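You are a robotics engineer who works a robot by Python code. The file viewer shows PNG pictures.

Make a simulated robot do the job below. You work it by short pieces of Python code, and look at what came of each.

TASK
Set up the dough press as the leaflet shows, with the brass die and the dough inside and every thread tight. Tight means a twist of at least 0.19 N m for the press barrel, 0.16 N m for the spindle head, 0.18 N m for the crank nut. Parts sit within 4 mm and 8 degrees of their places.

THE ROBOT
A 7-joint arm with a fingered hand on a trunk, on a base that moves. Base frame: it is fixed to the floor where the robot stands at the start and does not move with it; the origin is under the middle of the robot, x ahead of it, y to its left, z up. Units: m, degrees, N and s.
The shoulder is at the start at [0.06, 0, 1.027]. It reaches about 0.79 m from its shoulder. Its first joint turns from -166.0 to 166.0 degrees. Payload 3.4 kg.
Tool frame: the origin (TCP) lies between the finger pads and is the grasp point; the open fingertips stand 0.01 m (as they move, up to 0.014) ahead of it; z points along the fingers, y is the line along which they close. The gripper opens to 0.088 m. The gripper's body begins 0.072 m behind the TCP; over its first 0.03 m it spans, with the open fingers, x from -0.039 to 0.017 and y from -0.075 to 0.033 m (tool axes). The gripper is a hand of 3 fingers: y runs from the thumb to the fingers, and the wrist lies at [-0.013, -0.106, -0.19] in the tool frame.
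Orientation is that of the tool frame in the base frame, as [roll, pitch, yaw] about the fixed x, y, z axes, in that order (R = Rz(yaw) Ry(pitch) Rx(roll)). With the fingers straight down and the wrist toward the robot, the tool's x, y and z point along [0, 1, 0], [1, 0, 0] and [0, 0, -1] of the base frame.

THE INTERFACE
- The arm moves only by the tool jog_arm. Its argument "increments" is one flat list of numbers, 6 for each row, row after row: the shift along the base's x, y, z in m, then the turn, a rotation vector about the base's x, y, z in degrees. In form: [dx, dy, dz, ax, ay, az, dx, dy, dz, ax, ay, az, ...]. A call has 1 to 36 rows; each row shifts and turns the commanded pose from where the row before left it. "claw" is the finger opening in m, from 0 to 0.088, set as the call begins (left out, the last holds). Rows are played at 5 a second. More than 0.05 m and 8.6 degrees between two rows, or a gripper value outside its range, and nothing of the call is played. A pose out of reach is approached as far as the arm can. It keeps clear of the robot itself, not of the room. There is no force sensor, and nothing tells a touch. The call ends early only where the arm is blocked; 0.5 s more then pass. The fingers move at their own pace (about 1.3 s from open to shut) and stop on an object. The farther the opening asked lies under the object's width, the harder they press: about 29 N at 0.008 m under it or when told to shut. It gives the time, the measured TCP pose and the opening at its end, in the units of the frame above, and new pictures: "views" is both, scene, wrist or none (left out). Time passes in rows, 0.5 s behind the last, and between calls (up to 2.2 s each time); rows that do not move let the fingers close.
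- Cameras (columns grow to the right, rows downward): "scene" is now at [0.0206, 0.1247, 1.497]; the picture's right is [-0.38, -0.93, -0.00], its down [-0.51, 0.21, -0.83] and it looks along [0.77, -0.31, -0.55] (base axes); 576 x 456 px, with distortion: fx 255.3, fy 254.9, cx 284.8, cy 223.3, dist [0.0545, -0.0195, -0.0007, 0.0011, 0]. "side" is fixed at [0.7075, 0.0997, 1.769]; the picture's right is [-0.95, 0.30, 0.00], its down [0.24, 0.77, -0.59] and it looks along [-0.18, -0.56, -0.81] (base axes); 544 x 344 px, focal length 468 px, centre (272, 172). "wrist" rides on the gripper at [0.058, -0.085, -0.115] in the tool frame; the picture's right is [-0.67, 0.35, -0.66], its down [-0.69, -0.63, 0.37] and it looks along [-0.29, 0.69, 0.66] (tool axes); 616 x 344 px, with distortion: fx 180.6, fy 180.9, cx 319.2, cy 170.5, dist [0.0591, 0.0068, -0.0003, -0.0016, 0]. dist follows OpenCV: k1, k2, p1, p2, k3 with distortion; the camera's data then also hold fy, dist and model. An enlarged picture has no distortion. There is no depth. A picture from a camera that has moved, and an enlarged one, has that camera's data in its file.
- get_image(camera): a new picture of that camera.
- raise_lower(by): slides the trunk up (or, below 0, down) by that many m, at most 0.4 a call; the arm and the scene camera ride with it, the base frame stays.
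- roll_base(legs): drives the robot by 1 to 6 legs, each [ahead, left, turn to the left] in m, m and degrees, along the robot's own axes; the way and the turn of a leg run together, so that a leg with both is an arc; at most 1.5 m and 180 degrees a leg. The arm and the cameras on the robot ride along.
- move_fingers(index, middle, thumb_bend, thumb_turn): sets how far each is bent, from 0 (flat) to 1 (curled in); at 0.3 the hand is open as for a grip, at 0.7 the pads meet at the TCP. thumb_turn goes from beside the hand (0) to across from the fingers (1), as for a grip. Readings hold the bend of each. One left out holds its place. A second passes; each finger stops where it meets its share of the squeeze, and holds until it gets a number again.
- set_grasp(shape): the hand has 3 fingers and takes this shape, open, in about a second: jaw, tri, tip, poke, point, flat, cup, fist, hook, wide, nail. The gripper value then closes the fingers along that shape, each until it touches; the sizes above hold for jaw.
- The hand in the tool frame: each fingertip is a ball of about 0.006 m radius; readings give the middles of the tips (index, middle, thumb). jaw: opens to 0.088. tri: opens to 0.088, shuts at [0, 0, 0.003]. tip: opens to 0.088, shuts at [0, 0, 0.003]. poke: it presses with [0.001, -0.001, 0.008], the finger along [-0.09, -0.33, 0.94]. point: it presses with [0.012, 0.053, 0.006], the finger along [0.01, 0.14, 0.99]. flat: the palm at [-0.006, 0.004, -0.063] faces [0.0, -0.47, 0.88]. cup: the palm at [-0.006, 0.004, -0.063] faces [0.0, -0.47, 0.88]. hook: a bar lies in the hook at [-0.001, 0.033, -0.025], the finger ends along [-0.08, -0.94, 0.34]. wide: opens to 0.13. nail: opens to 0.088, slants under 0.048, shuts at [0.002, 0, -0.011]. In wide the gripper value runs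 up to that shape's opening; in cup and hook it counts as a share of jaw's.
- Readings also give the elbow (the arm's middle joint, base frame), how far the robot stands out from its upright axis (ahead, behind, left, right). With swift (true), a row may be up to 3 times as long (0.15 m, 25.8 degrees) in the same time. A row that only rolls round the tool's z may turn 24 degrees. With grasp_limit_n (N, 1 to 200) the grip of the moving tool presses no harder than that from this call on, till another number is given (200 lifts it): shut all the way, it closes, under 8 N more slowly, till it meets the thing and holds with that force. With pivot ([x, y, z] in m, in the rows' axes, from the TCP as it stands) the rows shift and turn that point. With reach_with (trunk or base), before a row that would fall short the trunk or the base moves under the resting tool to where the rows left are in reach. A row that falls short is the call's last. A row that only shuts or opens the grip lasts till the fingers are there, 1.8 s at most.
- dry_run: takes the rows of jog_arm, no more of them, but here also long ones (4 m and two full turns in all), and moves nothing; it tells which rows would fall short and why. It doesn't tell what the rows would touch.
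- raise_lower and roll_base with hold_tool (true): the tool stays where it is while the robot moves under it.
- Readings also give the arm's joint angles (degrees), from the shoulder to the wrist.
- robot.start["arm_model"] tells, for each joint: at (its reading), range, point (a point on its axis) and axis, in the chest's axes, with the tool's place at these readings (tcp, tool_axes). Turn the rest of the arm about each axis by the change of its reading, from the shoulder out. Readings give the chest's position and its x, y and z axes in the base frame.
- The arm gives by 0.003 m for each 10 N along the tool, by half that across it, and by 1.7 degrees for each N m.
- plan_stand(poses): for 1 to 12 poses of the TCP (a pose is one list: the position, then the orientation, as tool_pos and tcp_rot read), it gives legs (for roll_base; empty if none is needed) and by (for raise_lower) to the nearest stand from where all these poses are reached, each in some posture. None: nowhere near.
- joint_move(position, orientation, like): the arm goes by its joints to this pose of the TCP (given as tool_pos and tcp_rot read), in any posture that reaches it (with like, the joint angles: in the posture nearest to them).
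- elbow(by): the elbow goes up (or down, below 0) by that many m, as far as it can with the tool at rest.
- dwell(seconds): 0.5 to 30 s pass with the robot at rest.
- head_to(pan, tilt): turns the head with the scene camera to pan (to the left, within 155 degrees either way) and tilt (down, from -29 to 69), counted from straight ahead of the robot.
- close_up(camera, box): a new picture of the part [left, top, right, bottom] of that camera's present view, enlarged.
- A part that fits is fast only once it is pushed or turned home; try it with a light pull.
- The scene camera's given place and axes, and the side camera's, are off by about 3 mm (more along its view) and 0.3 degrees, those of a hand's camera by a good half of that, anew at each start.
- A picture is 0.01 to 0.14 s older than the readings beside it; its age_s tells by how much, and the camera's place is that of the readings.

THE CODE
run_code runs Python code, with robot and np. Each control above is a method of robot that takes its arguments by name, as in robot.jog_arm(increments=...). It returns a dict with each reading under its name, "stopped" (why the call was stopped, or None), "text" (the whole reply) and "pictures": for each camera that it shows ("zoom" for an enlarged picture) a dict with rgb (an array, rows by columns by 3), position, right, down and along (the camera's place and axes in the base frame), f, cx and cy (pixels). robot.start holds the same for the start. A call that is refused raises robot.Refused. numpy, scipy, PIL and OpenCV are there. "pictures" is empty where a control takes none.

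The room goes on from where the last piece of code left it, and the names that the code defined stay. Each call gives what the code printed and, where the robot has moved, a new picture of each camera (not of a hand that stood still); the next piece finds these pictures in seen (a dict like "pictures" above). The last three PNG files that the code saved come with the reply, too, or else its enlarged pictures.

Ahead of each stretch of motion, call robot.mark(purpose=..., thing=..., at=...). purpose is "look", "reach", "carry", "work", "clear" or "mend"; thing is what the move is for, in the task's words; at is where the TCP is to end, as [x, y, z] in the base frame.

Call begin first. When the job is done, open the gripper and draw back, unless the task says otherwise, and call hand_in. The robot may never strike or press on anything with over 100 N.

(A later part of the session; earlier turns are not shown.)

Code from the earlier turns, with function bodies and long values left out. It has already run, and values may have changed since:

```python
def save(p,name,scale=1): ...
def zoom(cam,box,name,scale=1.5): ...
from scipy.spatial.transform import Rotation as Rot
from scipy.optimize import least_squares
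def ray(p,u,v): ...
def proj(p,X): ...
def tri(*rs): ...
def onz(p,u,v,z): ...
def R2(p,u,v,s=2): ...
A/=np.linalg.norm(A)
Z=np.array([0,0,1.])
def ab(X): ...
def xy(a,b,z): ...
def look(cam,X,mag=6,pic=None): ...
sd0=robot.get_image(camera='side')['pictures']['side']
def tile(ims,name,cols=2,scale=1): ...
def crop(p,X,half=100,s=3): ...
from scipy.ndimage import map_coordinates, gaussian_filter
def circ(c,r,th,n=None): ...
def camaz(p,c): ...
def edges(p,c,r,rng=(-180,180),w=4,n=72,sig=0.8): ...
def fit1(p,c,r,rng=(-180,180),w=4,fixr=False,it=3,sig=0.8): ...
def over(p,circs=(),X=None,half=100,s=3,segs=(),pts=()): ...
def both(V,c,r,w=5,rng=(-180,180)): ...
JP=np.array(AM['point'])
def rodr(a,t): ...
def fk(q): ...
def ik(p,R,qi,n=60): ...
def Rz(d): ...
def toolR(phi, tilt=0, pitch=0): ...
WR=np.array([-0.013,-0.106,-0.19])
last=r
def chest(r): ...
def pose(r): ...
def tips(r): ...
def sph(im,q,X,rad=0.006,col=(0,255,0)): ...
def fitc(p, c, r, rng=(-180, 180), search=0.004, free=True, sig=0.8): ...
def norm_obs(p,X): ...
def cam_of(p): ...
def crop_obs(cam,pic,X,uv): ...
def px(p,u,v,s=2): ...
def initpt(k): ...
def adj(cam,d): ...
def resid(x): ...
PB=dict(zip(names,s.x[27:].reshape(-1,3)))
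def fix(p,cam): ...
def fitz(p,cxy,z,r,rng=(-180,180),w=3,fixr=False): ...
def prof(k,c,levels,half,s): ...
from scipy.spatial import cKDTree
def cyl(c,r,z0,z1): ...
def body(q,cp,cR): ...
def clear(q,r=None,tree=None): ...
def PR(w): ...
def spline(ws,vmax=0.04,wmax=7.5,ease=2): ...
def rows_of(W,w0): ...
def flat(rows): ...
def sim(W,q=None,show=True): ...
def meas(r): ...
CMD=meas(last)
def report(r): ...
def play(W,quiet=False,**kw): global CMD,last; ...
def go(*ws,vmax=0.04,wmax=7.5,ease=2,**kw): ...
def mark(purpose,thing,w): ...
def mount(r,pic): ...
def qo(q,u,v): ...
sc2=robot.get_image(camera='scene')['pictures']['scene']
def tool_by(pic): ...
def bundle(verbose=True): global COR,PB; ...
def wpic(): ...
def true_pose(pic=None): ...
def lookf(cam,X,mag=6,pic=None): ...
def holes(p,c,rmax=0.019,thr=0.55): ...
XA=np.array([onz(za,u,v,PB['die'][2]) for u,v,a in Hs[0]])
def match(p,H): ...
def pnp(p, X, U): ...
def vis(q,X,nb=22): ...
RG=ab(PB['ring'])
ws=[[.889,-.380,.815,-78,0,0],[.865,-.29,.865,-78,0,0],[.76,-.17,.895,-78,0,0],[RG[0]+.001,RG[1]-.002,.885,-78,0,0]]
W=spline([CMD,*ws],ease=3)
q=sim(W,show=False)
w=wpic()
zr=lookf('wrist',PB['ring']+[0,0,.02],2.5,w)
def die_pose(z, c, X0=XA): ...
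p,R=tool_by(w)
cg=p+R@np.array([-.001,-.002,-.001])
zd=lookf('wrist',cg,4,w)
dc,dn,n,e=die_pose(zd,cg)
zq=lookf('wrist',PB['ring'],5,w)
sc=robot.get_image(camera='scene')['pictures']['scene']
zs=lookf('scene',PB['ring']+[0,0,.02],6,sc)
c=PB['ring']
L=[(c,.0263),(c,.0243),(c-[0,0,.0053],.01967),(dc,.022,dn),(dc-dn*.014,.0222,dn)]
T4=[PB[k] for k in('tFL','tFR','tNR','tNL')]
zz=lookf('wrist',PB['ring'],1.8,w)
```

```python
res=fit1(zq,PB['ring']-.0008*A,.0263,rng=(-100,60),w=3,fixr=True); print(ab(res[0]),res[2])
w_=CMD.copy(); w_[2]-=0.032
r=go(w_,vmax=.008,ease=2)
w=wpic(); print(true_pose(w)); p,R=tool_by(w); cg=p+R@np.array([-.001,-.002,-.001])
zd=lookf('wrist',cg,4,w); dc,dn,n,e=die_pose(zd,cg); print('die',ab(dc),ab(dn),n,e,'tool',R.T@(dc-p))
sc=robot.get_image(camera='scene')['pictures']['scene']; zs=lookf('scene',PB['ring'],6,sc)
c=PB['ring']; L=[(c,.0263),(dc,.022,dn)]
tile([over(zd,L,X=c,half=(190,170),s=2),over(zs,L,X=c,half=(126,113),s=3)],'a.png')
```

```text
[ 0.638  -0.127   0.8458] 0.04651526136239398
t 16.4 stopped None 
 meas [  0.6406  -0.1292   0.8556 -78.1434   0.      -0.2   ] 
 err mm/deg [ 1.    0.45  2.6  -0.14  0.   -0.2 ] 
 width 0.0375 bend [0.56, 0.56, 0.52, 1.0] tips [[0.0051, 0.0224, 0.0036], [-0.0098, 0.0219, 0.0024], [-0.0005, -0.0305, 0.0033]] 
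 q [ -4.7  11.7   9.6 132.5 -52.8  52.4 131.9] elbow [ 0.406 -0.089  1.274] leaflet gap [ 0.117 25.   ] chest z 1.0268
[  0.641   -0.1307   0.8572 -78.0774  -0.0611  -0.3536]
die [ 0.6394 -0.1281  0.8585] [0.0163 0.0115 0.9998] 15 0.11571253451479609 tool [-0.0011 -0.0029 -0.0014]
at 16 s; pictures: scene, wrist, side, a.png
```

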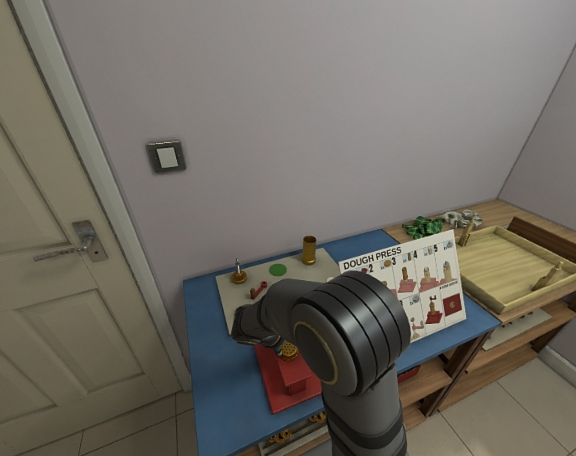

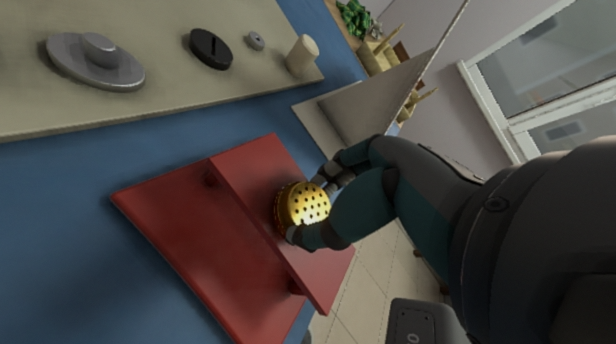

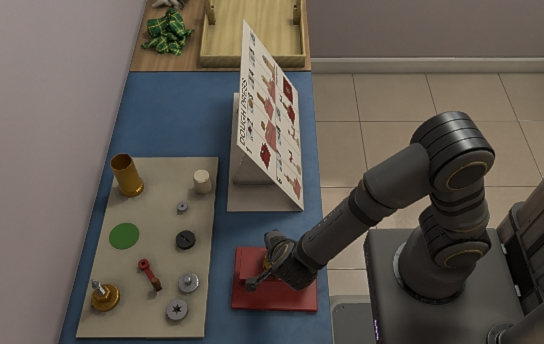

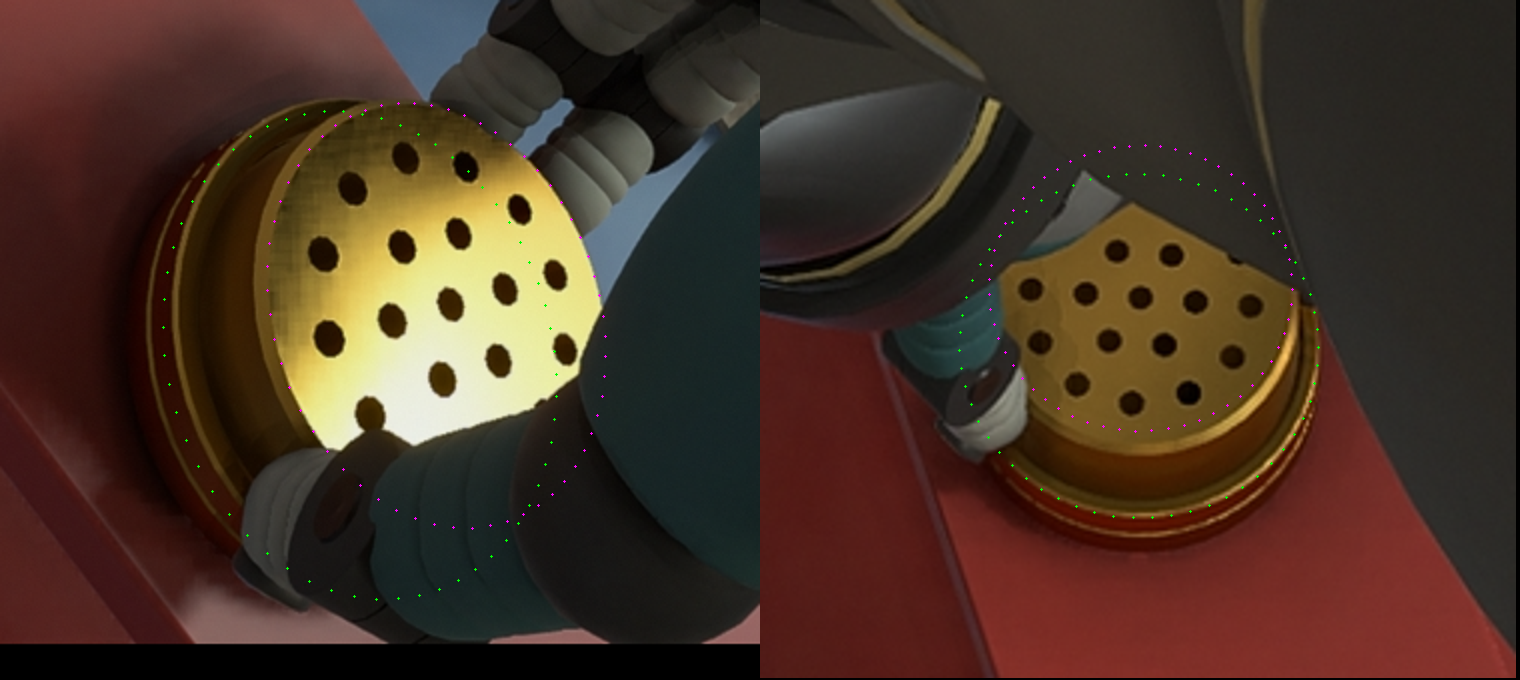

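```python
print([ab(x) if np.ndim(x) else x for x in die_pose(zs,PB['ring']+[0,0,.011])])
zz=lookf('wrist',PB['ring'],1.8,w); tile([over(zz,[],X=c,half=(300,170),s=2.5,pts=T4+[PB['nut'],PB['black']])],'b.png',1)
QQ=crop(zz,c,(300,170),2.5)
sd=robot.get_image(camera='side')['pictures']['side']; z3=lookf('side',c,6,sd); tile([over(z3,L,X=c,half=(126,113),s=3)],'a.png')
```

```text
[array([ 0.6378, -0.1275,  0.8579]), array([0.0212, 0.0097, 0.9997]), 14, np.float64(0.08386339917219386)]
at 16 s; pictures: b.png, a.png
```

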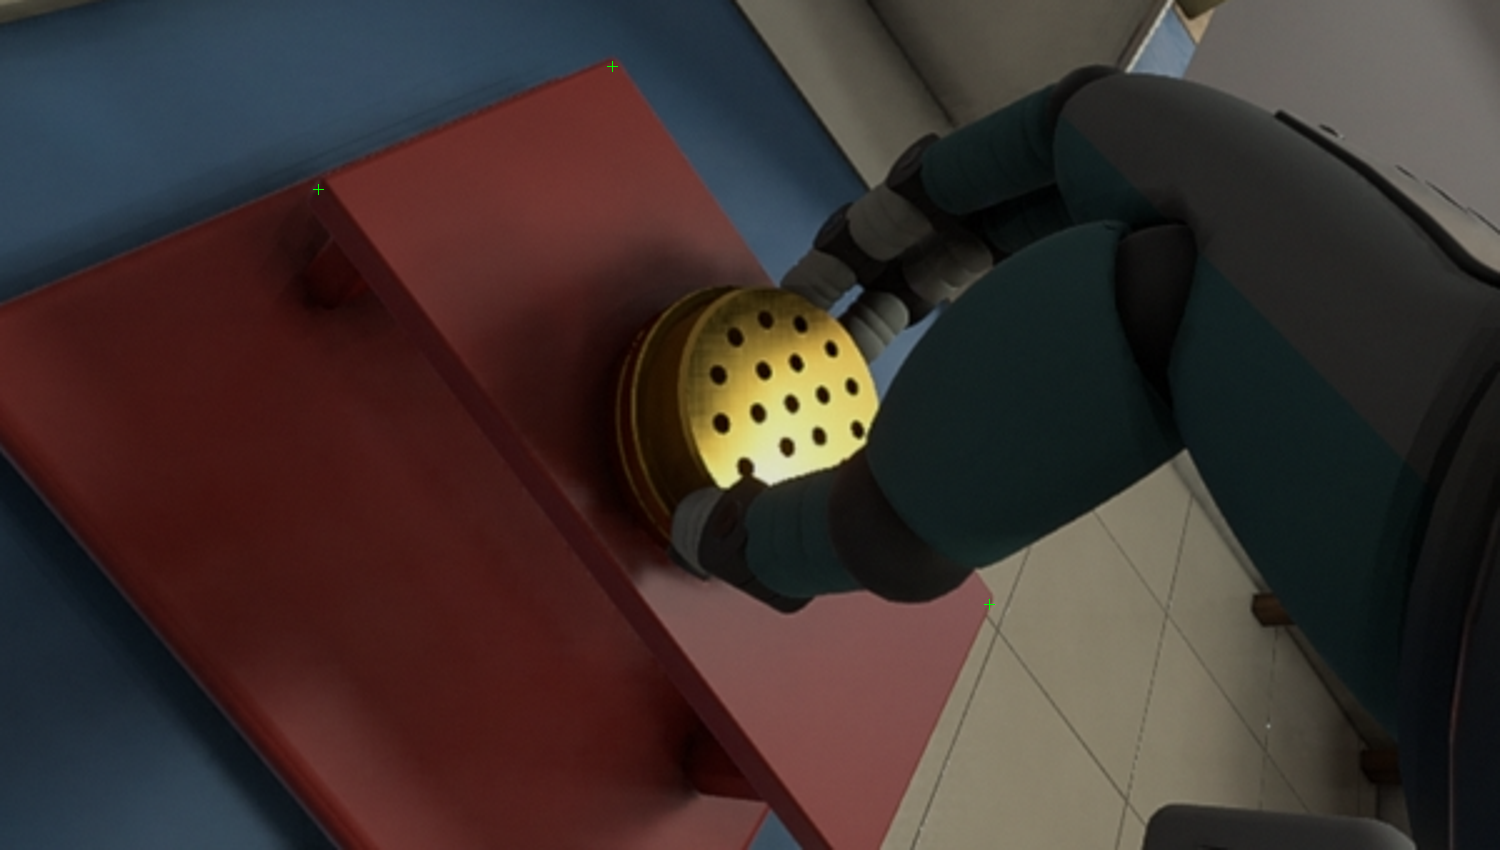

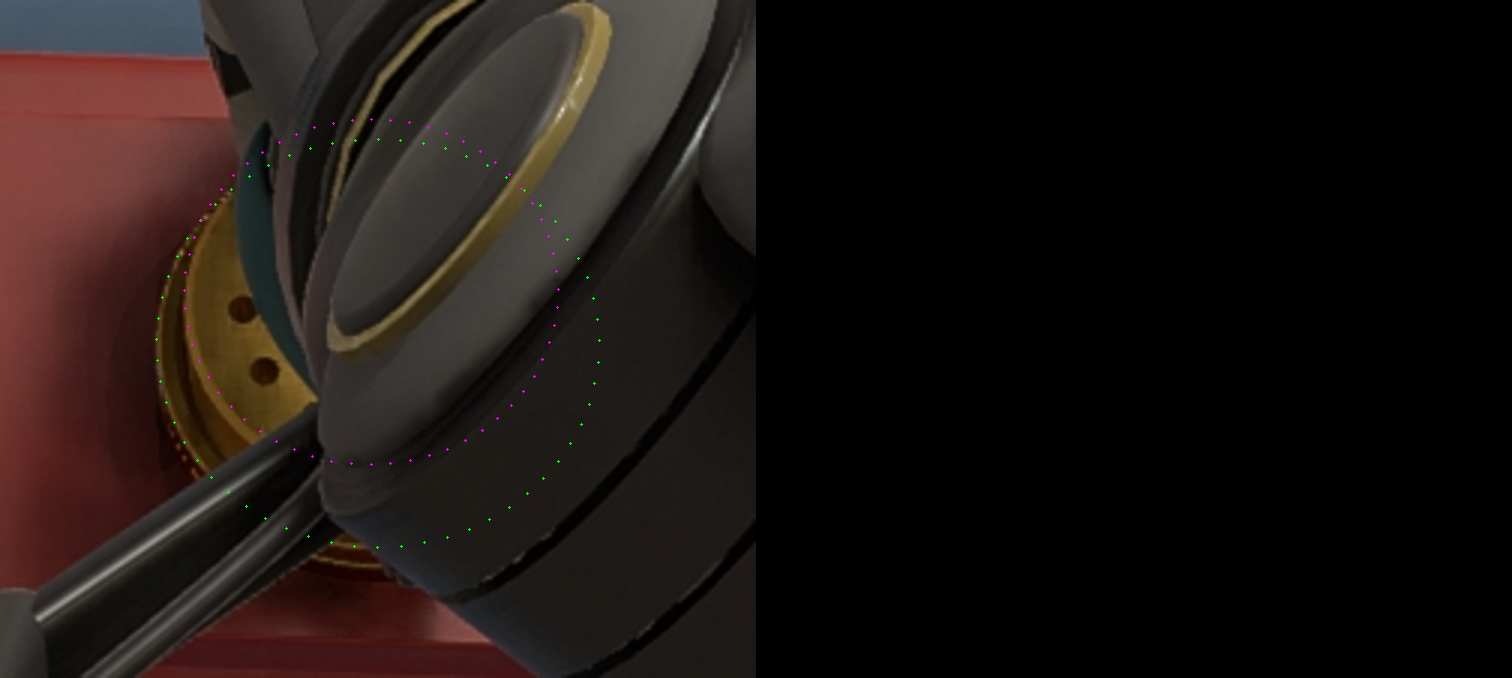

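```python
mark('clear','brass die',CMD+[0.0005,0,.002,0,0,0])
w_=CMD+[0.0005,0,.0015,0,0,0]
r=play([w_,w_,w_],claw=0.060)
def pics():
    return {c:robot.get_image(camera=c)['pictures'][c] for c in ('scene','side','wrist')}
sc=robot.get_image(camera='scene')['pictures']['scene']; zs=lookf('scene',PB['ring'],6,sc)
o=die_pose(zs,PB['ring']+[0,0,.009]); print([ab(x) if np.ndim(x) else x for x in o])
w=wpic(); zd=lookf('wrist',o[0],4,w); print([ab(x) if np.ndim(x) else x for x in die_pose(zd,o[0])])
L=[(c,.0263),(o[0],.022,o[1])]
tile([over(zd,L,X=c,half=(190,170),s=2),over(zs,L,X=c,half=(126,113),s=3)],'a.png')
```

```text
t 17.6 stopped None 
 meas [  0.6408  -0.13     0.8558 -78.0434  -0.1     -0.1   ] 
 err mm/deg [ 0.74 -0.31  1.3  -0.04 -0.1  -0.1 ] 
 width 0.0608 bend [0.43, 0.43, 0.42, 0.99] tips [[0.0051, 0.0349, 0.0028], [-0.01, 0.0368, 0.0052], [0.0004, -0.0385, 0.0016]] 
 q [ -4.7  11.6   9.6 132.4 -52.7  52.2 131.8] elbow [ 0.406 -0.089  1.274] leaflet gap [ 0.118 25.   ] chest z 1.0267
[array([ 0.6381, -0.1269,  0.8569]), array([ 0.0079, -0.0049,  1.    ]), 15, np.float64(0.23417830244678084)]
[array([ 0.6392, -0.1261,  0.8559]), array([0.0006, 0.0004, 1.    ]), 17, np.float64(0.5255081466004562)]
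at 18 s; pictures: scene, wrist, side, a.png
```

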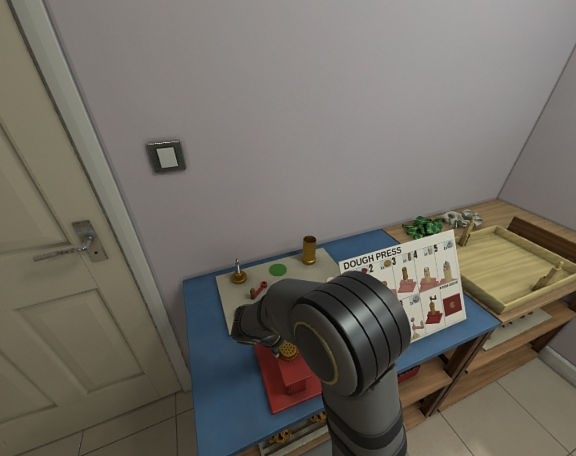

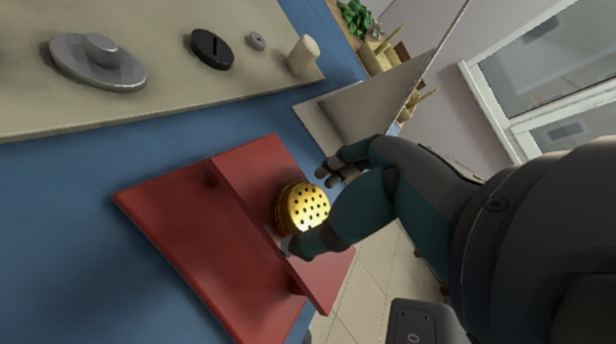

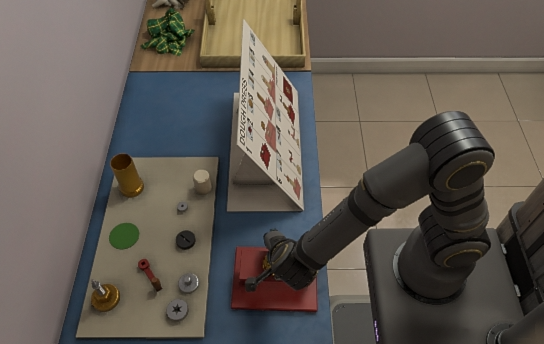

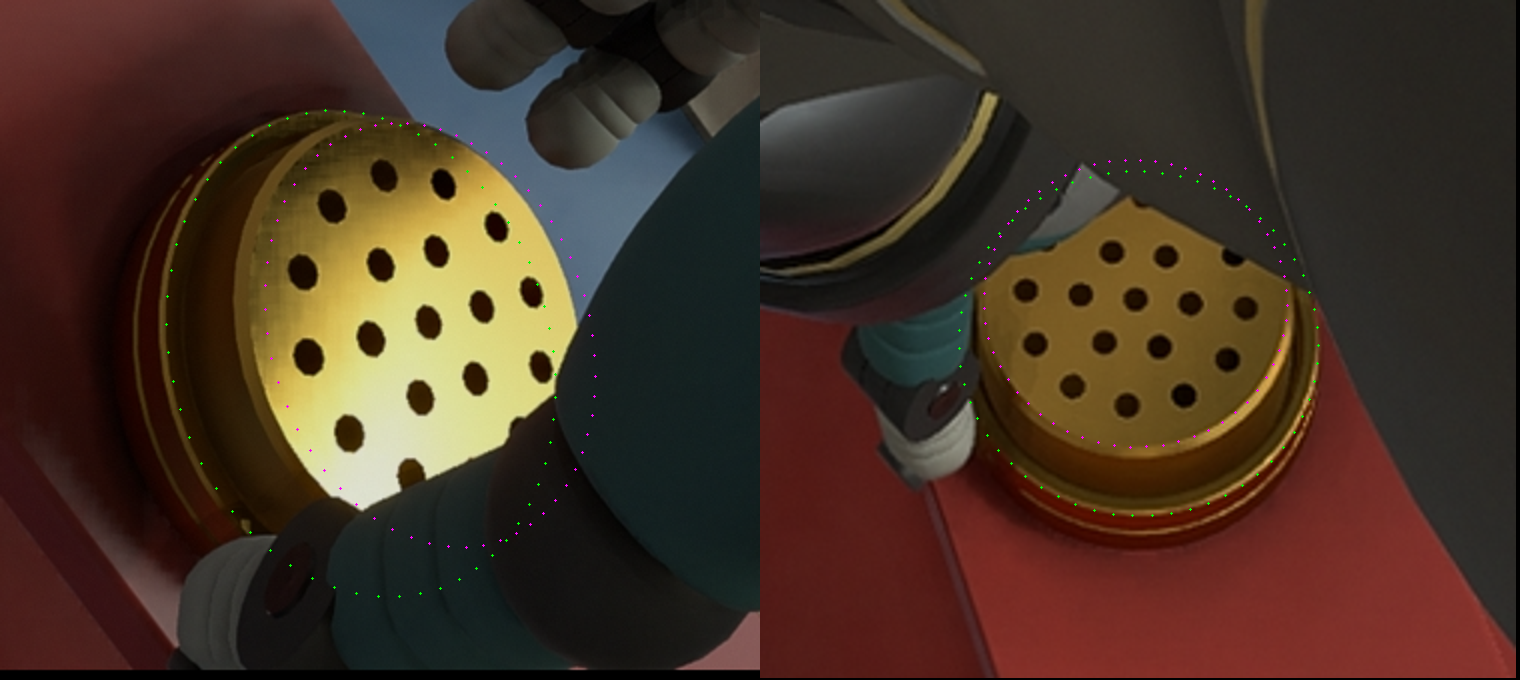

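```python
BA=ab(PB['barrel']); DO=np.array([.821,-.3725,.8315])
OTH=cKDTree(np.vstack([cyl(xy(*DO),.02,.77,.832),cyl(PB['ring'],.03,.83,.856)]))
qn=np.array(last['joint angles']); cp,cR=chest(last)
def solve(w,qi,dz=0):
    p,R=PR(w); return ik(cR.T@(p-cp-[0,0,dz]),cR.T@R,qi,200)
for tilt in (45,55,65):
    for phi in (-70,-80,-90,-100):
        w_=[BA[0],BA[1],.853,phi,tilt,0]; q,e=solve(w_,[18,60,5,50,-30,40,60]); p,R=PR(w_)
        print(tilt,phi,q.round(0),round(e,4),'d',round(np.linalg.norm(p+R@WR-cp-cR@JP[1]),3),np.round(clear(q),3),np.round(clear(q,tree=OTH),3))
for tilt in (55,):
    q=qn
    for phi in (-100,-110,-120,-140,-160,-180,-200):
        w_=[RG[0],RG[1],.925,phi,tilt,0]; q,e=solve(w_,q); p,R=PR(w_)
        print(tilt,phi,q.round(0),round(e,4),'d',round(np.linalg.norm(p+R@WR-cp-cR@JP[1]),3),np.round(clear(q),3),vis(q,PB['ring']))
```

```text
45 -70 [ 25.  74.   4.  39. -22.  12.  79.] 0.0 d 0.561 [-0.005 12.   ] [ 0.072 21.   ]
45 -80 [ 16.  74. -14.  40. -25.  16. 104.] 0.0 d 0.56 [ 0.03 12.  ] [ 0.076 21.   ]
45 -90 [ 11.  78. -21.  33. -27.  26. 119.] 0.0 d 0.567 [ 0.058 12.   ] [ 0.085 21.   ]
45 -100 [ 14.  90.  -8.   9. -41.  45. 125.] 0.0056 d 0.58 [ 0.07 11.  ] [0.089 5.   ]
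55 -70 [ 27.  72.   4.  48. -19.  -3.  82.] 0.0 d 0.55 [-0.013 12.   ] [ 0.052 21.   ]
55 -80 [  9.  74. -29.  50. -14.  -1. 112.] 0.0 d 0.547 [ 0.038 12.   ] [ 0.057 21.   ]
55 -90 [  1.  79. -42.  47. -18.   9. 135.] 0.0 d 0.551 [ 0.073 12.   ] [ 0.066 21.   ]
55 -100 [  2.  83. -41.  36. -24.  25. 146.] 0.0 d 0.564 [ 0.094 12.   ] [ 0.078 21.   ]
65 -70 [ 30.  73.   9.  51. -19. -15.  82.] 0.0 d 0.545 [-0.019 11.   ] [ 0.03 20.  ]
65 -80 [  6.  76. -34.  54.   5. -14. 105.] 0.0 d 0.539 [ 0.042 12.   ] [ 0.038 20.   ]
65 -90 [ -7.  88. -62.  52.  11.  -2. 133.] 0.0 d 0.543 [ 0.088 13.   ] [ 0.049 21.   ]
65 -100 [ -8.  92. -67.  45.  -2.  14. 156.] 0.0 d 0.554 [ 0.114 13.   ] [ 0.063 21.   ]
55 -100 [ -8.  -1.  23. 147. -82.  64. 172.] 0.1385 d 0.204 [ 0.148 27.   ] [(-0.035, 7), (0.012, 23)]
55 -110 [-41.   4.  -9. 147. -72.  68. 172.] 0.1536 d 0.237 [ 0.131 27.   ] [(-0.035, 7), (0.033, 23)]
55 -120 [-109.   57.  -82.  138.   -8.   44.  172.] 0.0 d 0.271 [ 0.134 27.   ] [(-0.001, 23), (-0.003, 22)]
55 -140 [-95.  63. -78. 123.   2.  64. 172.] 0.0 d 0.337 [ 0.146 27.   ] [(0.024, 23), (0.006, 23)]
55 -160 [-81.  72. -78. 107.  12.  83. 172.] 0.0 d 0.396 [ 0.161 27.   ] [(0.047, 23), (-0.011, 23)]
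55 -180 [-68.  83. -84.  93.  23. 103. 172.] 0.0 d 0.444 [ 0.172 28.   ] [(0.065, 23), (-0.006, 23)]
55 -200 [-55.  90. -90.  80.  33. 115. 172.] 0.0417 d 0.481 [ 0.151 28.   ] [(0.077, 3), (0.026, 23)]
at 18 s; pictures: none, as the robot has not moved
```

```python
def wdir(w_):
    p,R=PR(w_); v=ab(R@WR); return np.degrees(np.arctan2(v[1],v[0]))%360,np.hypot(v[0],v[1]),v[2]
for tilt,pitch in ((-50,0),(-60,0),(-70,0),(-45,10)):
    for wd in (140,147,154):
        phi=wd-wdir([0,0,0,0,tilt,pitch])[0]
        w_=[BA[0],BA[1],.853,phi,tilt,pitch]; q,e=solve(w_,[18,70,5,40,-30,40,0]); p,R=PR(w_)
        print(tilt,pitch,wd,round(phi),q.round(0),round(e,4),'d',round(np.linalg.norm(p+R@WR-cp-cR@JP[1]),3),np.round(clear(q),3),np.round(clear(q,tree=OTH),3))
for tilt in (-60,):
    q=np.array([-10,10,0,130,-40,50,60.])
    for wd in (130,120,110,100,80,60,40):
        phi=wd-wdir([0,0,0,0,tilt,0])[0]
        w_=[RG[0],RG[1],.925,phi,tilt,0]; q,e=solve(w_,q); p,R=PR(w_)
        print(tilt,wd,round(phi),q.round(0),round(e,4),'d',round(np.linalg.norm(p+R@WR-cp-cR@JP[1]),3),np.round(clear(q),3),vis(q,PB['ring']))
```

```text
-50 0 140 12 [ 17.  86.   4.  16. -40.  25. -20.] 0.0 d 0.575 [ 0.052 11.   ] [ 0.094 22.   ]
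-50 0 147 19 [ 21.  77.   8.  32. -41.  15. -26.] 0.0 d 0.568 [ 0.031 11.   ] [ 0.077 22.   ]
-50 0 154 26 [ 28.  76.  22.  36. -43.  12. -41.] 0.0 d 0.565 [ 0.006 11.   ] [ 0.06 22.  ]
-60 0 140 16 [  7.  78. -27.  38. -52.   8.  13.] 0.0 d 0.562 [ 0.077 12.   ] [ 0.077 22.   ]
-60 0 147 23 [  6.  76. -32.  45. -45.  -3.   7.] 0.0 d 0.554 [ 0.064 12.   ] [ 0.058 22.   ]
-60 0 154 30 [ 12.  72. -19.  48. -45.  -9.  -9.] 0.0 d 0.55 [ 0.037 12.   ] [ 0.039 22.   ]
-70 0 140 19 [ -8.  94. -74.  45. -41.  -4.  44.] 0.0 d 0.554 [ 0.112 13.   ] [ 0.065 22.   ]
-70 0 147 26 [ -9.  93. -74.  51. -15. -15.  16.] 0.0 d 0.546 [ 0.096 13.   ] [ 0.045 22.   ]
-70 0 154 33 [ -5.  86. -61.  53. -14. -24.  -3.] 0.0 d 0.541 [ 0.072 13.   ] [ 0.025 22.   ]
-45 10 140 22 [ 21.  91.  53.   7. -74.  38. -38.] 0.0268 d 0.592 [ 0.035 11.   ] [ 0.082 22.   ]
-45 10 147 29 [ 30.  87.  60.  23. -81.  34. -39.] 0.019 d 0.586 [ 0.008 11.   ] [ 0.073 22.   ]
-45 10 154 36 [ 25.  92.  72.   7. -72.  35. -66.] 0.0115 d 0.583 [ 0.013 11.   ] [ 0.065 22.   ]
-60 130 6 [-25.   3.   6. 147. -92.  62.  77.] 0.0089 d 0.228 [ 0.176 28.   ] [(-0.041, 7), (-0.003, 23)]
-60 120 -4 [-25.   8.   6. 141. -82.  68.  76.] 0.0 d 0.261 [ 0.167 27.   ] [(-0.038, 6), (-0.009, 23)]
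-60 110 -14 [-25.  14.   6. 133. -75.  74.  74.] 0.0 d 0.294 [ 0.159 27.   ] [(-0.032, 6), (-0.014, 23)]
-60 100 -24 [-24.  19.   5. 125. -68.  79.  74.] 0.0 d 0.326 [ 0.152 27.   ] [(-0.034, 5), (-0.011, 23)]
-60 80 -44 [-22.  28.   3. 110. -55.  90.  74.] 0.0 d 0.385 [ 0.138 27.   ] [(-0.042, 4), (-0.002, 21)]
-60 60 -64 [-19.  37.  -0.  96. -44. 100.  75.] 0.0 d 0.435 [ 0.128 27.   ] [(-0.051, 4), (-0.033, 11)]
-60 40 -84 [-14.  44.  -4.  84. -33. 110.  78.] 0.0 d 0.473 [ 0.121 25.   ] [(-0.042, 4), (-0.004, 10)]
at 18 s; pictures: none, as the robot has not moved
```

```python
def axes(w_):
    R=toolR(*w_[3:]); f=ab(R[:,2]); f[2]=0; return f/np.linalg.norm(f),ab(R[:,1]),ab(R[:,2])
TB=-58; phiB=142-wdir([0,0,0,0,TB,0])[0]
gB=np.array([BA[0],BA[1],.851,phiB,TB,0]); f_,y_,z_=axes(gB); gB[:3]-=f_*.003+y_*(-.001); print(gB,f_,y_)
pre=gB.copy(); pre[:3]-=z_*.075
ws=[CMD+[0,0,.045,0,0,0],[.76,-.17,.95,-45,-25,0],[.885,-.255,.925,0,-50,0],pre,gB]
W=spline([CMD,*ws],vmax=.035,ease=3); print(len(W)); q=sim(W)
OTH=cKDTree(np.vstack([cyl(xy(*DO),.02,.77,.832),cyl(xy(1.011,-.078,0),.01,.77,.876)])); print(min(clear(x,tree=OTH)[0] for x in q))
print(robot.dry_run(increments=flat(rows_of(W,CMD)))['text'])
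```

```text
[  1.0038  -0.3714   0.851   17.5016 -58.       0.    ] [ 0.3007 -0.9537  0.    ] [0.9537 0.3007 0.    ]
23
[  0.64   -0.13    0.863 -78.      0.      0.   ] [ -4.  10.  10. 133. -52.  53. 130.] 0.0 [ 0.117 25.   ] [ 0.4  -0.09  1.28]
[  0.64  -0.13   0.88 -78.     0.     0.  ] [ -4.   7.  10. 132. -49.  55. 127.] 0.0 [ 0.116 25.   ] [ 0.38 -0.09  1.28]
[  0.641  -0.13    0.905 -77.718  -0.229   0.   ] [ -4.   3.  10. 131. -46.  58. 121.] 0.0 [ 0.116 25.   ] [ 0.37 -0.09  1.29]
[  0.662  -0.136   0.925 -72.331  -4.559   0.   ] [ -2.   4.  10. 124. -45.  61. 109.] 0.0 [ 0.112 25.   ] [ 0.37 -0.09  1.28]
[  0.683  -0.143   0.935 -66.599  -9.085   0.   ] [ -2.   8.   9. 118. -46.  62.  99.] 0.0 [ 0.11 25.  ] [ 0.39 -0.09  1.28]
[  0.705  -0.149   0.942 -60.824 -13.556   0.   ] [ -1.  12.   9. 112. -47.  64.  91.] 0.0 [ 0.113 25.   ] [ 0.41 -0.09  1.27]
[  0.726  -0.157   0.946 -54.993 -17.954   0.   ] [ -0.  16.   9. 106. -49.  65.  83.] 0.0 [ 0.119 25.   ] [ 0.43 -0.09  1.27]
[  0.747  -0.164   0.949 -49.076 -22.235   0.   ] [ -0.  20.   9. 101. -51.  65.  75.] 0.0 [ 0.128 25.   ] [ 0.44 -0.09  1.26]
[  0.766  -0.173   0.95  -43.    -26.285   0.   ] [  0.  24.   9.  97. -54.  65.  69.] 0.0 [ 0.139 25.   ] [ 0.46 -0.09  1.25]
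[  0.784  -0.183   0.949 -36.788 -30.125   0.   ] [  1.  26.   8.  94. -57.  63.  63.] 0.0 [ 0.15 25.  ] [ 0.47 -0.1   1.25]
[  0.799  -0.193   0.947 -30.494 -33.83    0.   ] [  1.  28.   8.  93. -61.  60.  58.] 0.0 [ 0.15 28.  ] [ 0.47 -0.1   1.24]
[  0.815  -0.204   0.944 -24.134 -37.421   0.   ] [  1.  30.   7.  92. -65.  56.  54.] 0.0 [ 0.144 28.   ] [ 0.48 -0.1   1.24]
[  0.83   -0.216   0.94  -17.72  -40.914   0.   ] [  2.  31.   7.  92. -70.  52.  51.] 0.0 [ 0.14 28.  ] [ 0.49 -0.1   1.23]
[  0.847  -0.229   0.935 -11.259 -44.318   0.   ] [  3.  33.   5.  91. -75.  47.  48.] 0.0 [ 0.141 28.   ] [ 0.49 -0.1   1.23]
[  0.867  -0.244   0.929  -4.755 -47.639   0.   ] [  3.  35.   4.  90. -82.  41.  47.] 0.0 [ 0.142 21.   ] [ 0.5  -0.11  1.22]
[  0.893  -0.259   0.923   1.796 -50.868   0.   ] [  4.  39.   2.  87. -88.  35.  47.] 0.0 [ 0.142 20.   ] [ 0.51 -0.11  1.21]
[  0.923  -0.273   0.916   8.125 -53.809   0.   ] [  5.  44.   0.  82. -95.  29.  47.] 0.0 [ 0.14 15.  ] [ 0.53 -0.12  1.19]
[  0.953  -0.286   0.907  13.55  -56.252   0.   ] [   7.   50.   -1.   74. -101.   24.   47.] 0.0 [ 0.123 14.   ] [ 0.54 -0.13  1.17]
[  0.979  -0.304   0.895  17.214 -57.874   0.   ] [   9.   57.   -2.   65. -103.   19.   46.] 0.0 [ 0.105 13.   ] [ 0.56 -0.14  1.14]
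[  0.994  -0.33    0.879  17.502 -58.      0.   ] [ 12.  64.  -2.  55. -97.  16.  38.] 0.0 [ 0.085 12.   ] [ 0.57 -0.15  1.11]
[  1.001  -0.35    0.865  17.502 -58.      0.   ] [ 14.  70.   0.  47. -92.  15.  30.] 0.0 [ 0.069 12.   ] [ 0.57 -0.16  1.08]
[  1.003  -0.364   0.856  17.502 -58.      0.   ] [ 17.  74.   2.  42. -89.  14.  24.] 0.0 [ 0.057 11.   ] [ 0.57 -0.17  1.07]
[  1.004  -0.371   0.851  17.502 -58.      0.   ] [ 18.  75.   3.  39. -88.  14.  21.] 0.0 [ 0.052 11.   ] [ 0.57 -0.18  1.06]
0.07680579996401438
every row is in reach
fingertips at the last pose, as now bent (base frame): [[0.882, -0.655, 0.846], [0.883, -0.664, 0.858], [0.809, -0.657, 0.85]]
at 18 s; pictures: scene, wrist, side
```

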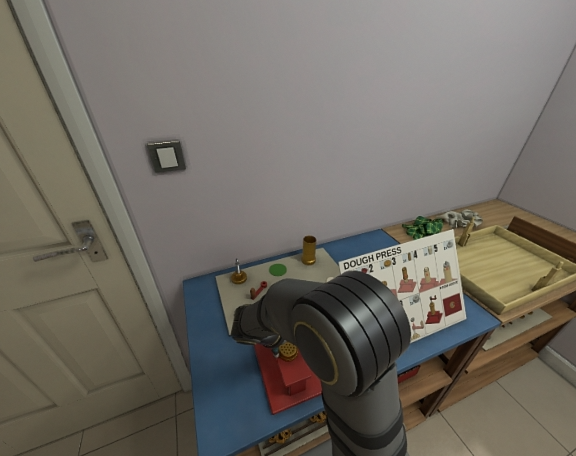

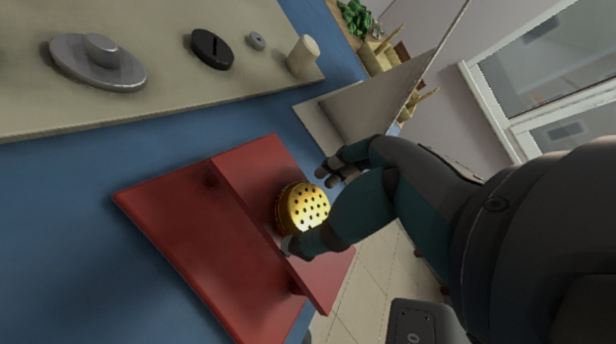

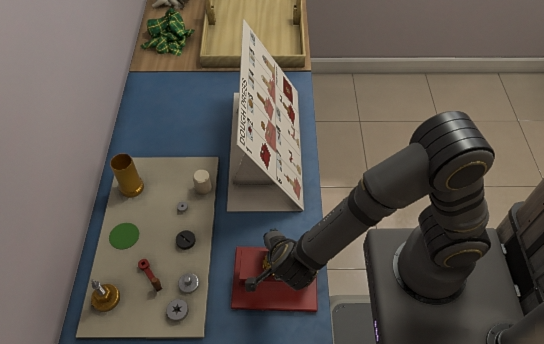

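```python
mark('reach','press barrel',gB)
r=play(W,claw=0.080)
P=pics(); w=P['wrist']; print(true_pose(w))
zs=lookf('scene',PB['ring'],6,P['scene']); z3=lookf('side',PB['ring'],6,P['side'])
for z_ in (zs,z3):
    try: print([ab(x) if np.ndim(x) else x for x in die_pose(z_,PB['ring']+[0,0,.009])])
    except Exception as e: print(e)
c=PB['ring']; L=[(c,.0263),(c+[0,0,.0087],.022)]
tile([over(z3,L,X=c,half=(126,113),s=3),over(zs,L,X=c,half=(126,113),s=3)],'a.png')
cb=PB['barrel']; LB=lambda cb,n=Z:[(cb,.0256,n),(cb-n*.1131,.0297,n),(cb-n*.097,.0297,n),(cb-n*.033,.0265,n)]
zw=lookf('wrist',cb-[0,0,.055],1.8,w); tile([over(zw,LB(cb),X=cb-[0,0,.055],half=(250,170),s=2.5)],'b.png',1)
```

```text
t 22.8 stopped None 
 meas [  1.0046  -0.3712   0.8526  17.5566 -58.2      0.3   ] 
 err mm/deg [ 0.83  0.22  1.6   0.05 -0.2   0.3 ] 
 width 0.0804 bend [0.33, 0.34, 0.34, 0.98] tips [[0.0051, 0.045, 0.0045], [-0.0098, 0.0461, 0.004], [-0.0002, -0.0481, 0.002]] 
 q [ 17.9  75.6   4.7  38.4 -87.1  15.2  19.3] elbow [ 0.569 -0.178  1.058] leaflet gap [ 0.053 11.   ] chest z 1.0272
[  1.0041  -0.3723   0.8537  17.7104 -58.1706   0.5194]
[array([ 0.6378, -0.1268,  0.8572]), array([0.0029, 0.0001, 1.    ]), 19, np.float64(0.10944477751893907)]
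[array([ 0.6386, -0.1268,  0.8557]), array([-0.0042,  0.0015,  1.    ]), 19, np.float64(0.0960419721822257)]
at 23 s; pictures: scene, wrist, side, a.png, b.png
```

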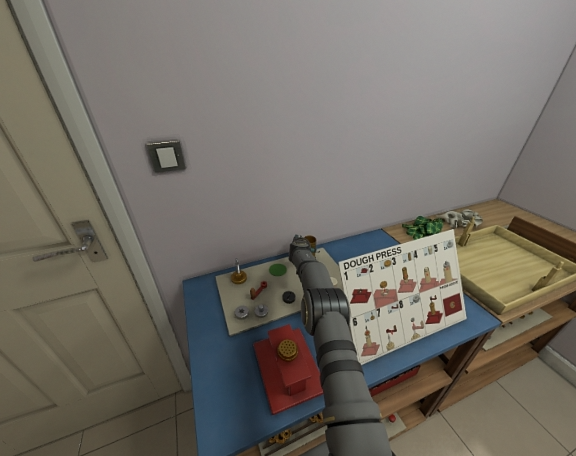

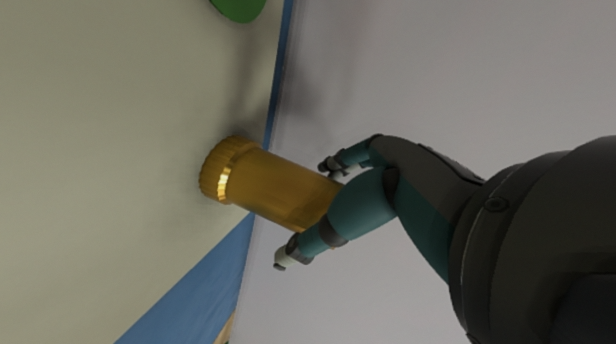

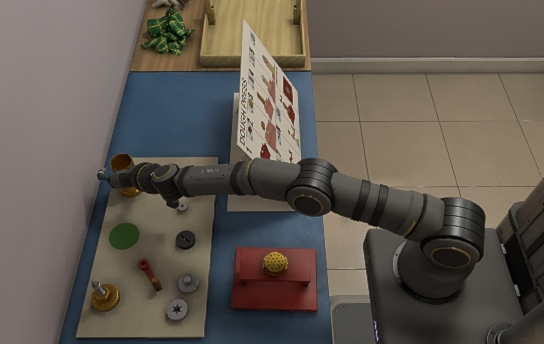

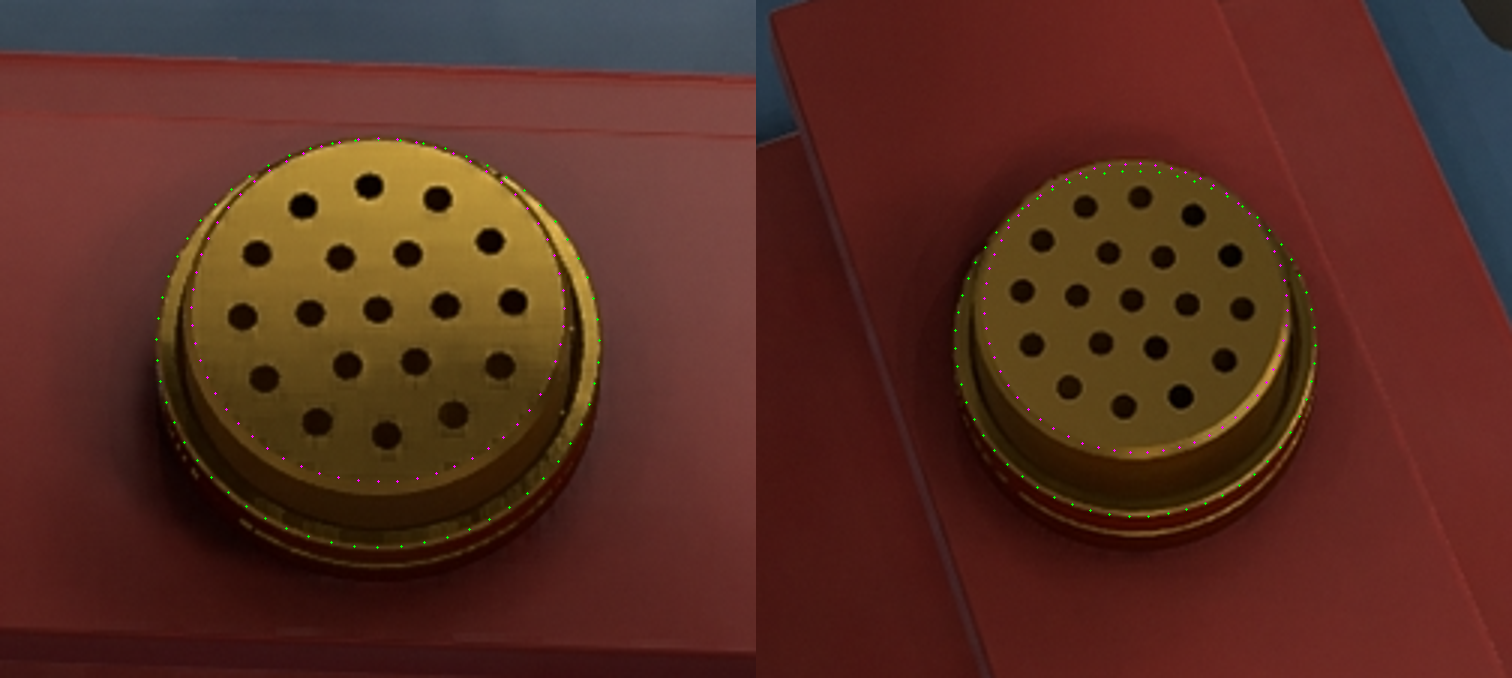

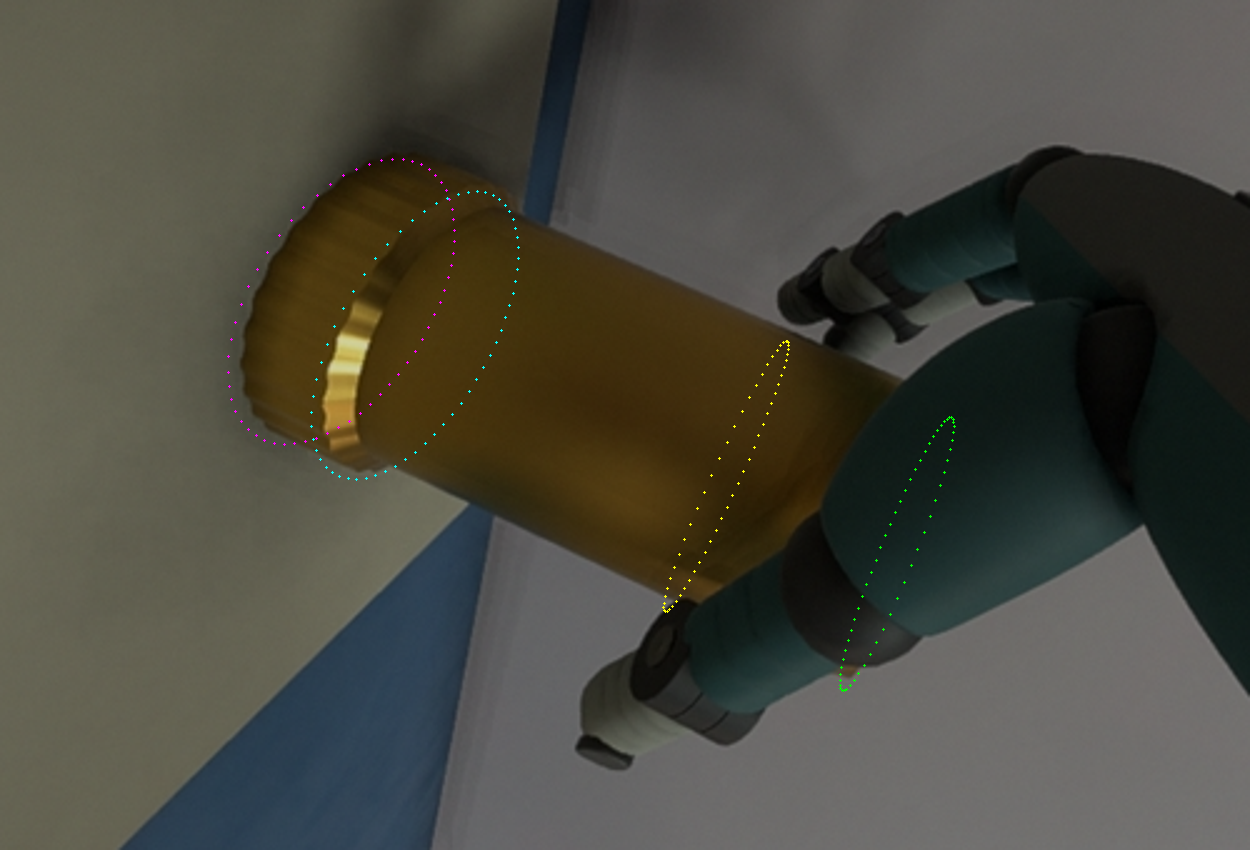

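```python
oa=die_pose(zs,PB['ring']+[0,0,.009])[0]; ob=die_pose(z3,PB['ring']+[0,0,.009])[0]
def rayto(p,X): d=X-p['position']; return np.array(p['position']),d/np.linalg.norm(d)
X,e=tri(rayto(zs,oa),rayto(z3,ob)); print('die top',ab(X),e)
def sil_edges(p,c,n,r,t0,t1,side,w=10,N=25):
    # silhouette line of a cylinder (axis point c, direction n), between t0..t1 along axis
    v=c-p['position']; v=v-n*(v@n); D=np.linalg.norm(v); v/=D; u=np.cross(n,v); s=r/D
    off=r*(-v*s+side*u*np.sqrt(1-s*s)); X=c+off+np.outer(np.linspace(t0,t1,N),n); U=proj(p,X)
    t=U[-1]-U[0]; t/=np.linalg.norm(t); nn=np.array([t[1],-t[0]]); im=gaussian_filter(np.asarray(p['rgb'],float),(.8,.8,0)); S=np.arange(-w,w+.01,.25); out=[]
    for u0 in U:
        q=u0+np.outer(S,nn)
        if q.min()<2 or q[:,0].max()>im.shape[1]-2 or q[:,1].max()>im.shape[0]-2: continue
        prof=np.mean([np.stack([map_coordinates(im[...,ch],[q[:,1]+j*t[1]-.5,q[:,0]+j*t[0]-.5],order=1) for ch in range(3)],1) for j in(-2,-1,0,1,2)],0)
        g=gaussian_filter(np.linalg.norm(np.gradient(prof,axis=0),axis=1),2); i=g.argmax()
        if 0<i<len(S)-1: out.append(q[i])
    return np.array(out)
def cyl_fit(views,c,n,r,w=10,fixn=False):
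    # views: list of (pic,[(t0,t1) for side -1,(t0,t1) for side +1]); returns axis point at c's height and direction
    c=np.array(c,float);n=np.array(n,float)
    for it in range(2):
        Rs=[];E=[]
        for p,rg in views:
            for side,tt in zip((-1,1),rg):
                if tt is None: continue
                e=sil_edges(p,c,n,r,*tt,side,w if it==0 else 3); E.append((p,e)); Rs+=[ray(p,*u) for u in e]
        O=np.array([x[0] for x in Rs]);D=np.array([x[1] for x in Rs])
        def f(x):
            nn=n if fixn else np.array([x[2],x[3],1.]); nn=nn/np.linalg.norm(nn); m=np.cross(D,nn); m/=np.linalg.norm(m,axis=1)[:,None]
            return (np.abs(((np.r_[x[:2],c[2]]-O)*m).sum(1))-r)*1000
        s=least_squares(f,[c[0],c[1],n[0]/n[2],n[1]/n[2]],loss='cauchy',f_scale=.15,x_scale=.001); c[:2]=s.x[:2]
        if not fixn: n=np.array([s.x[2],s.x[3],1.]); n/=np.linalg.norm(n)
    return c,n,float(np.median(abs(s.fun))),E
o=cyl_fit([(zw,[(-.055,0),(-.055,0)])],cb-[0,0,.033],Z,.0265); p,R=tool_by(w); print(ab(o[0]),ab(o[1]),o[2],'tool',R.T@(o[0]-p),R.T@o[1], 'f',ab(o[0]-p)@f_,'y',ab(o[0]-p)@y_)
r=play([CMD,CMD,CMD,CMD],claw=0.0,grasp_limit_n=25)
w=wpic(); zw=lookf('wrist',cb-[0,0,.055],1.8,w); p,R=tool_by(w)
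o=cyl_fit([(zw,[(-.055,-.01),(-.055,-.01)])],o[0],Z,.0265); print(ab(o[0]),ab(o[1]),o[2],'tool',R.T@(o[0]-p),R.T@o[1])
tile([over(zw,LB(o[0]+o[1]*.033,o[1]),X=cb-[0,0,.055],half=(250,170),s=2.5)],'b.png',1)
```

```text
die top [ 0.6386 -0.127   0.8556] [0.00013582637382251238, 0.00013582637382253876]
[ 1.0059 -0.3735  0.8506] [-0.0023  0.0052  1.    ] 0.010589330050502638 tool [0.0018 0.0014 0.0031] [-0.8466 -0.0054 -0.5321] f 0.0016961080028885798 y 0.001388191060886826
t 25.4 stopped None 
 meas [  1.0038  -0.3724   0.8527  17.7566 -58.2      0.5   ] 
 err mm/deg [-0.05 -1.    1.7   0.25 -0.2   0.5 ] 
 width 0.0489 bend [0.44, 0.47, 0.55, 1.0] tips [[0.005, 0.0332, 0.0071], [-0.0093, 0.0317, 0.0032], [0.0011, -0.0273, 0.0021]] 
 q [ 18.   75.8   4.8  38.2 -87.   15.2  19.2] elbow [ 0.569 -0.179  1.057] leaflet gap [ 0.052 11.   ] chest z 1.0272
[ 1.0082 -0.372   0.8506] [-0.0002  0.0026  1.    ] 0.008071646558279258 tool [0.002  0.0043 0.0017] [-0.8485 -0.0049 -0.5292]
at 25 s; pictures: scene, wrist, side, b.png
```

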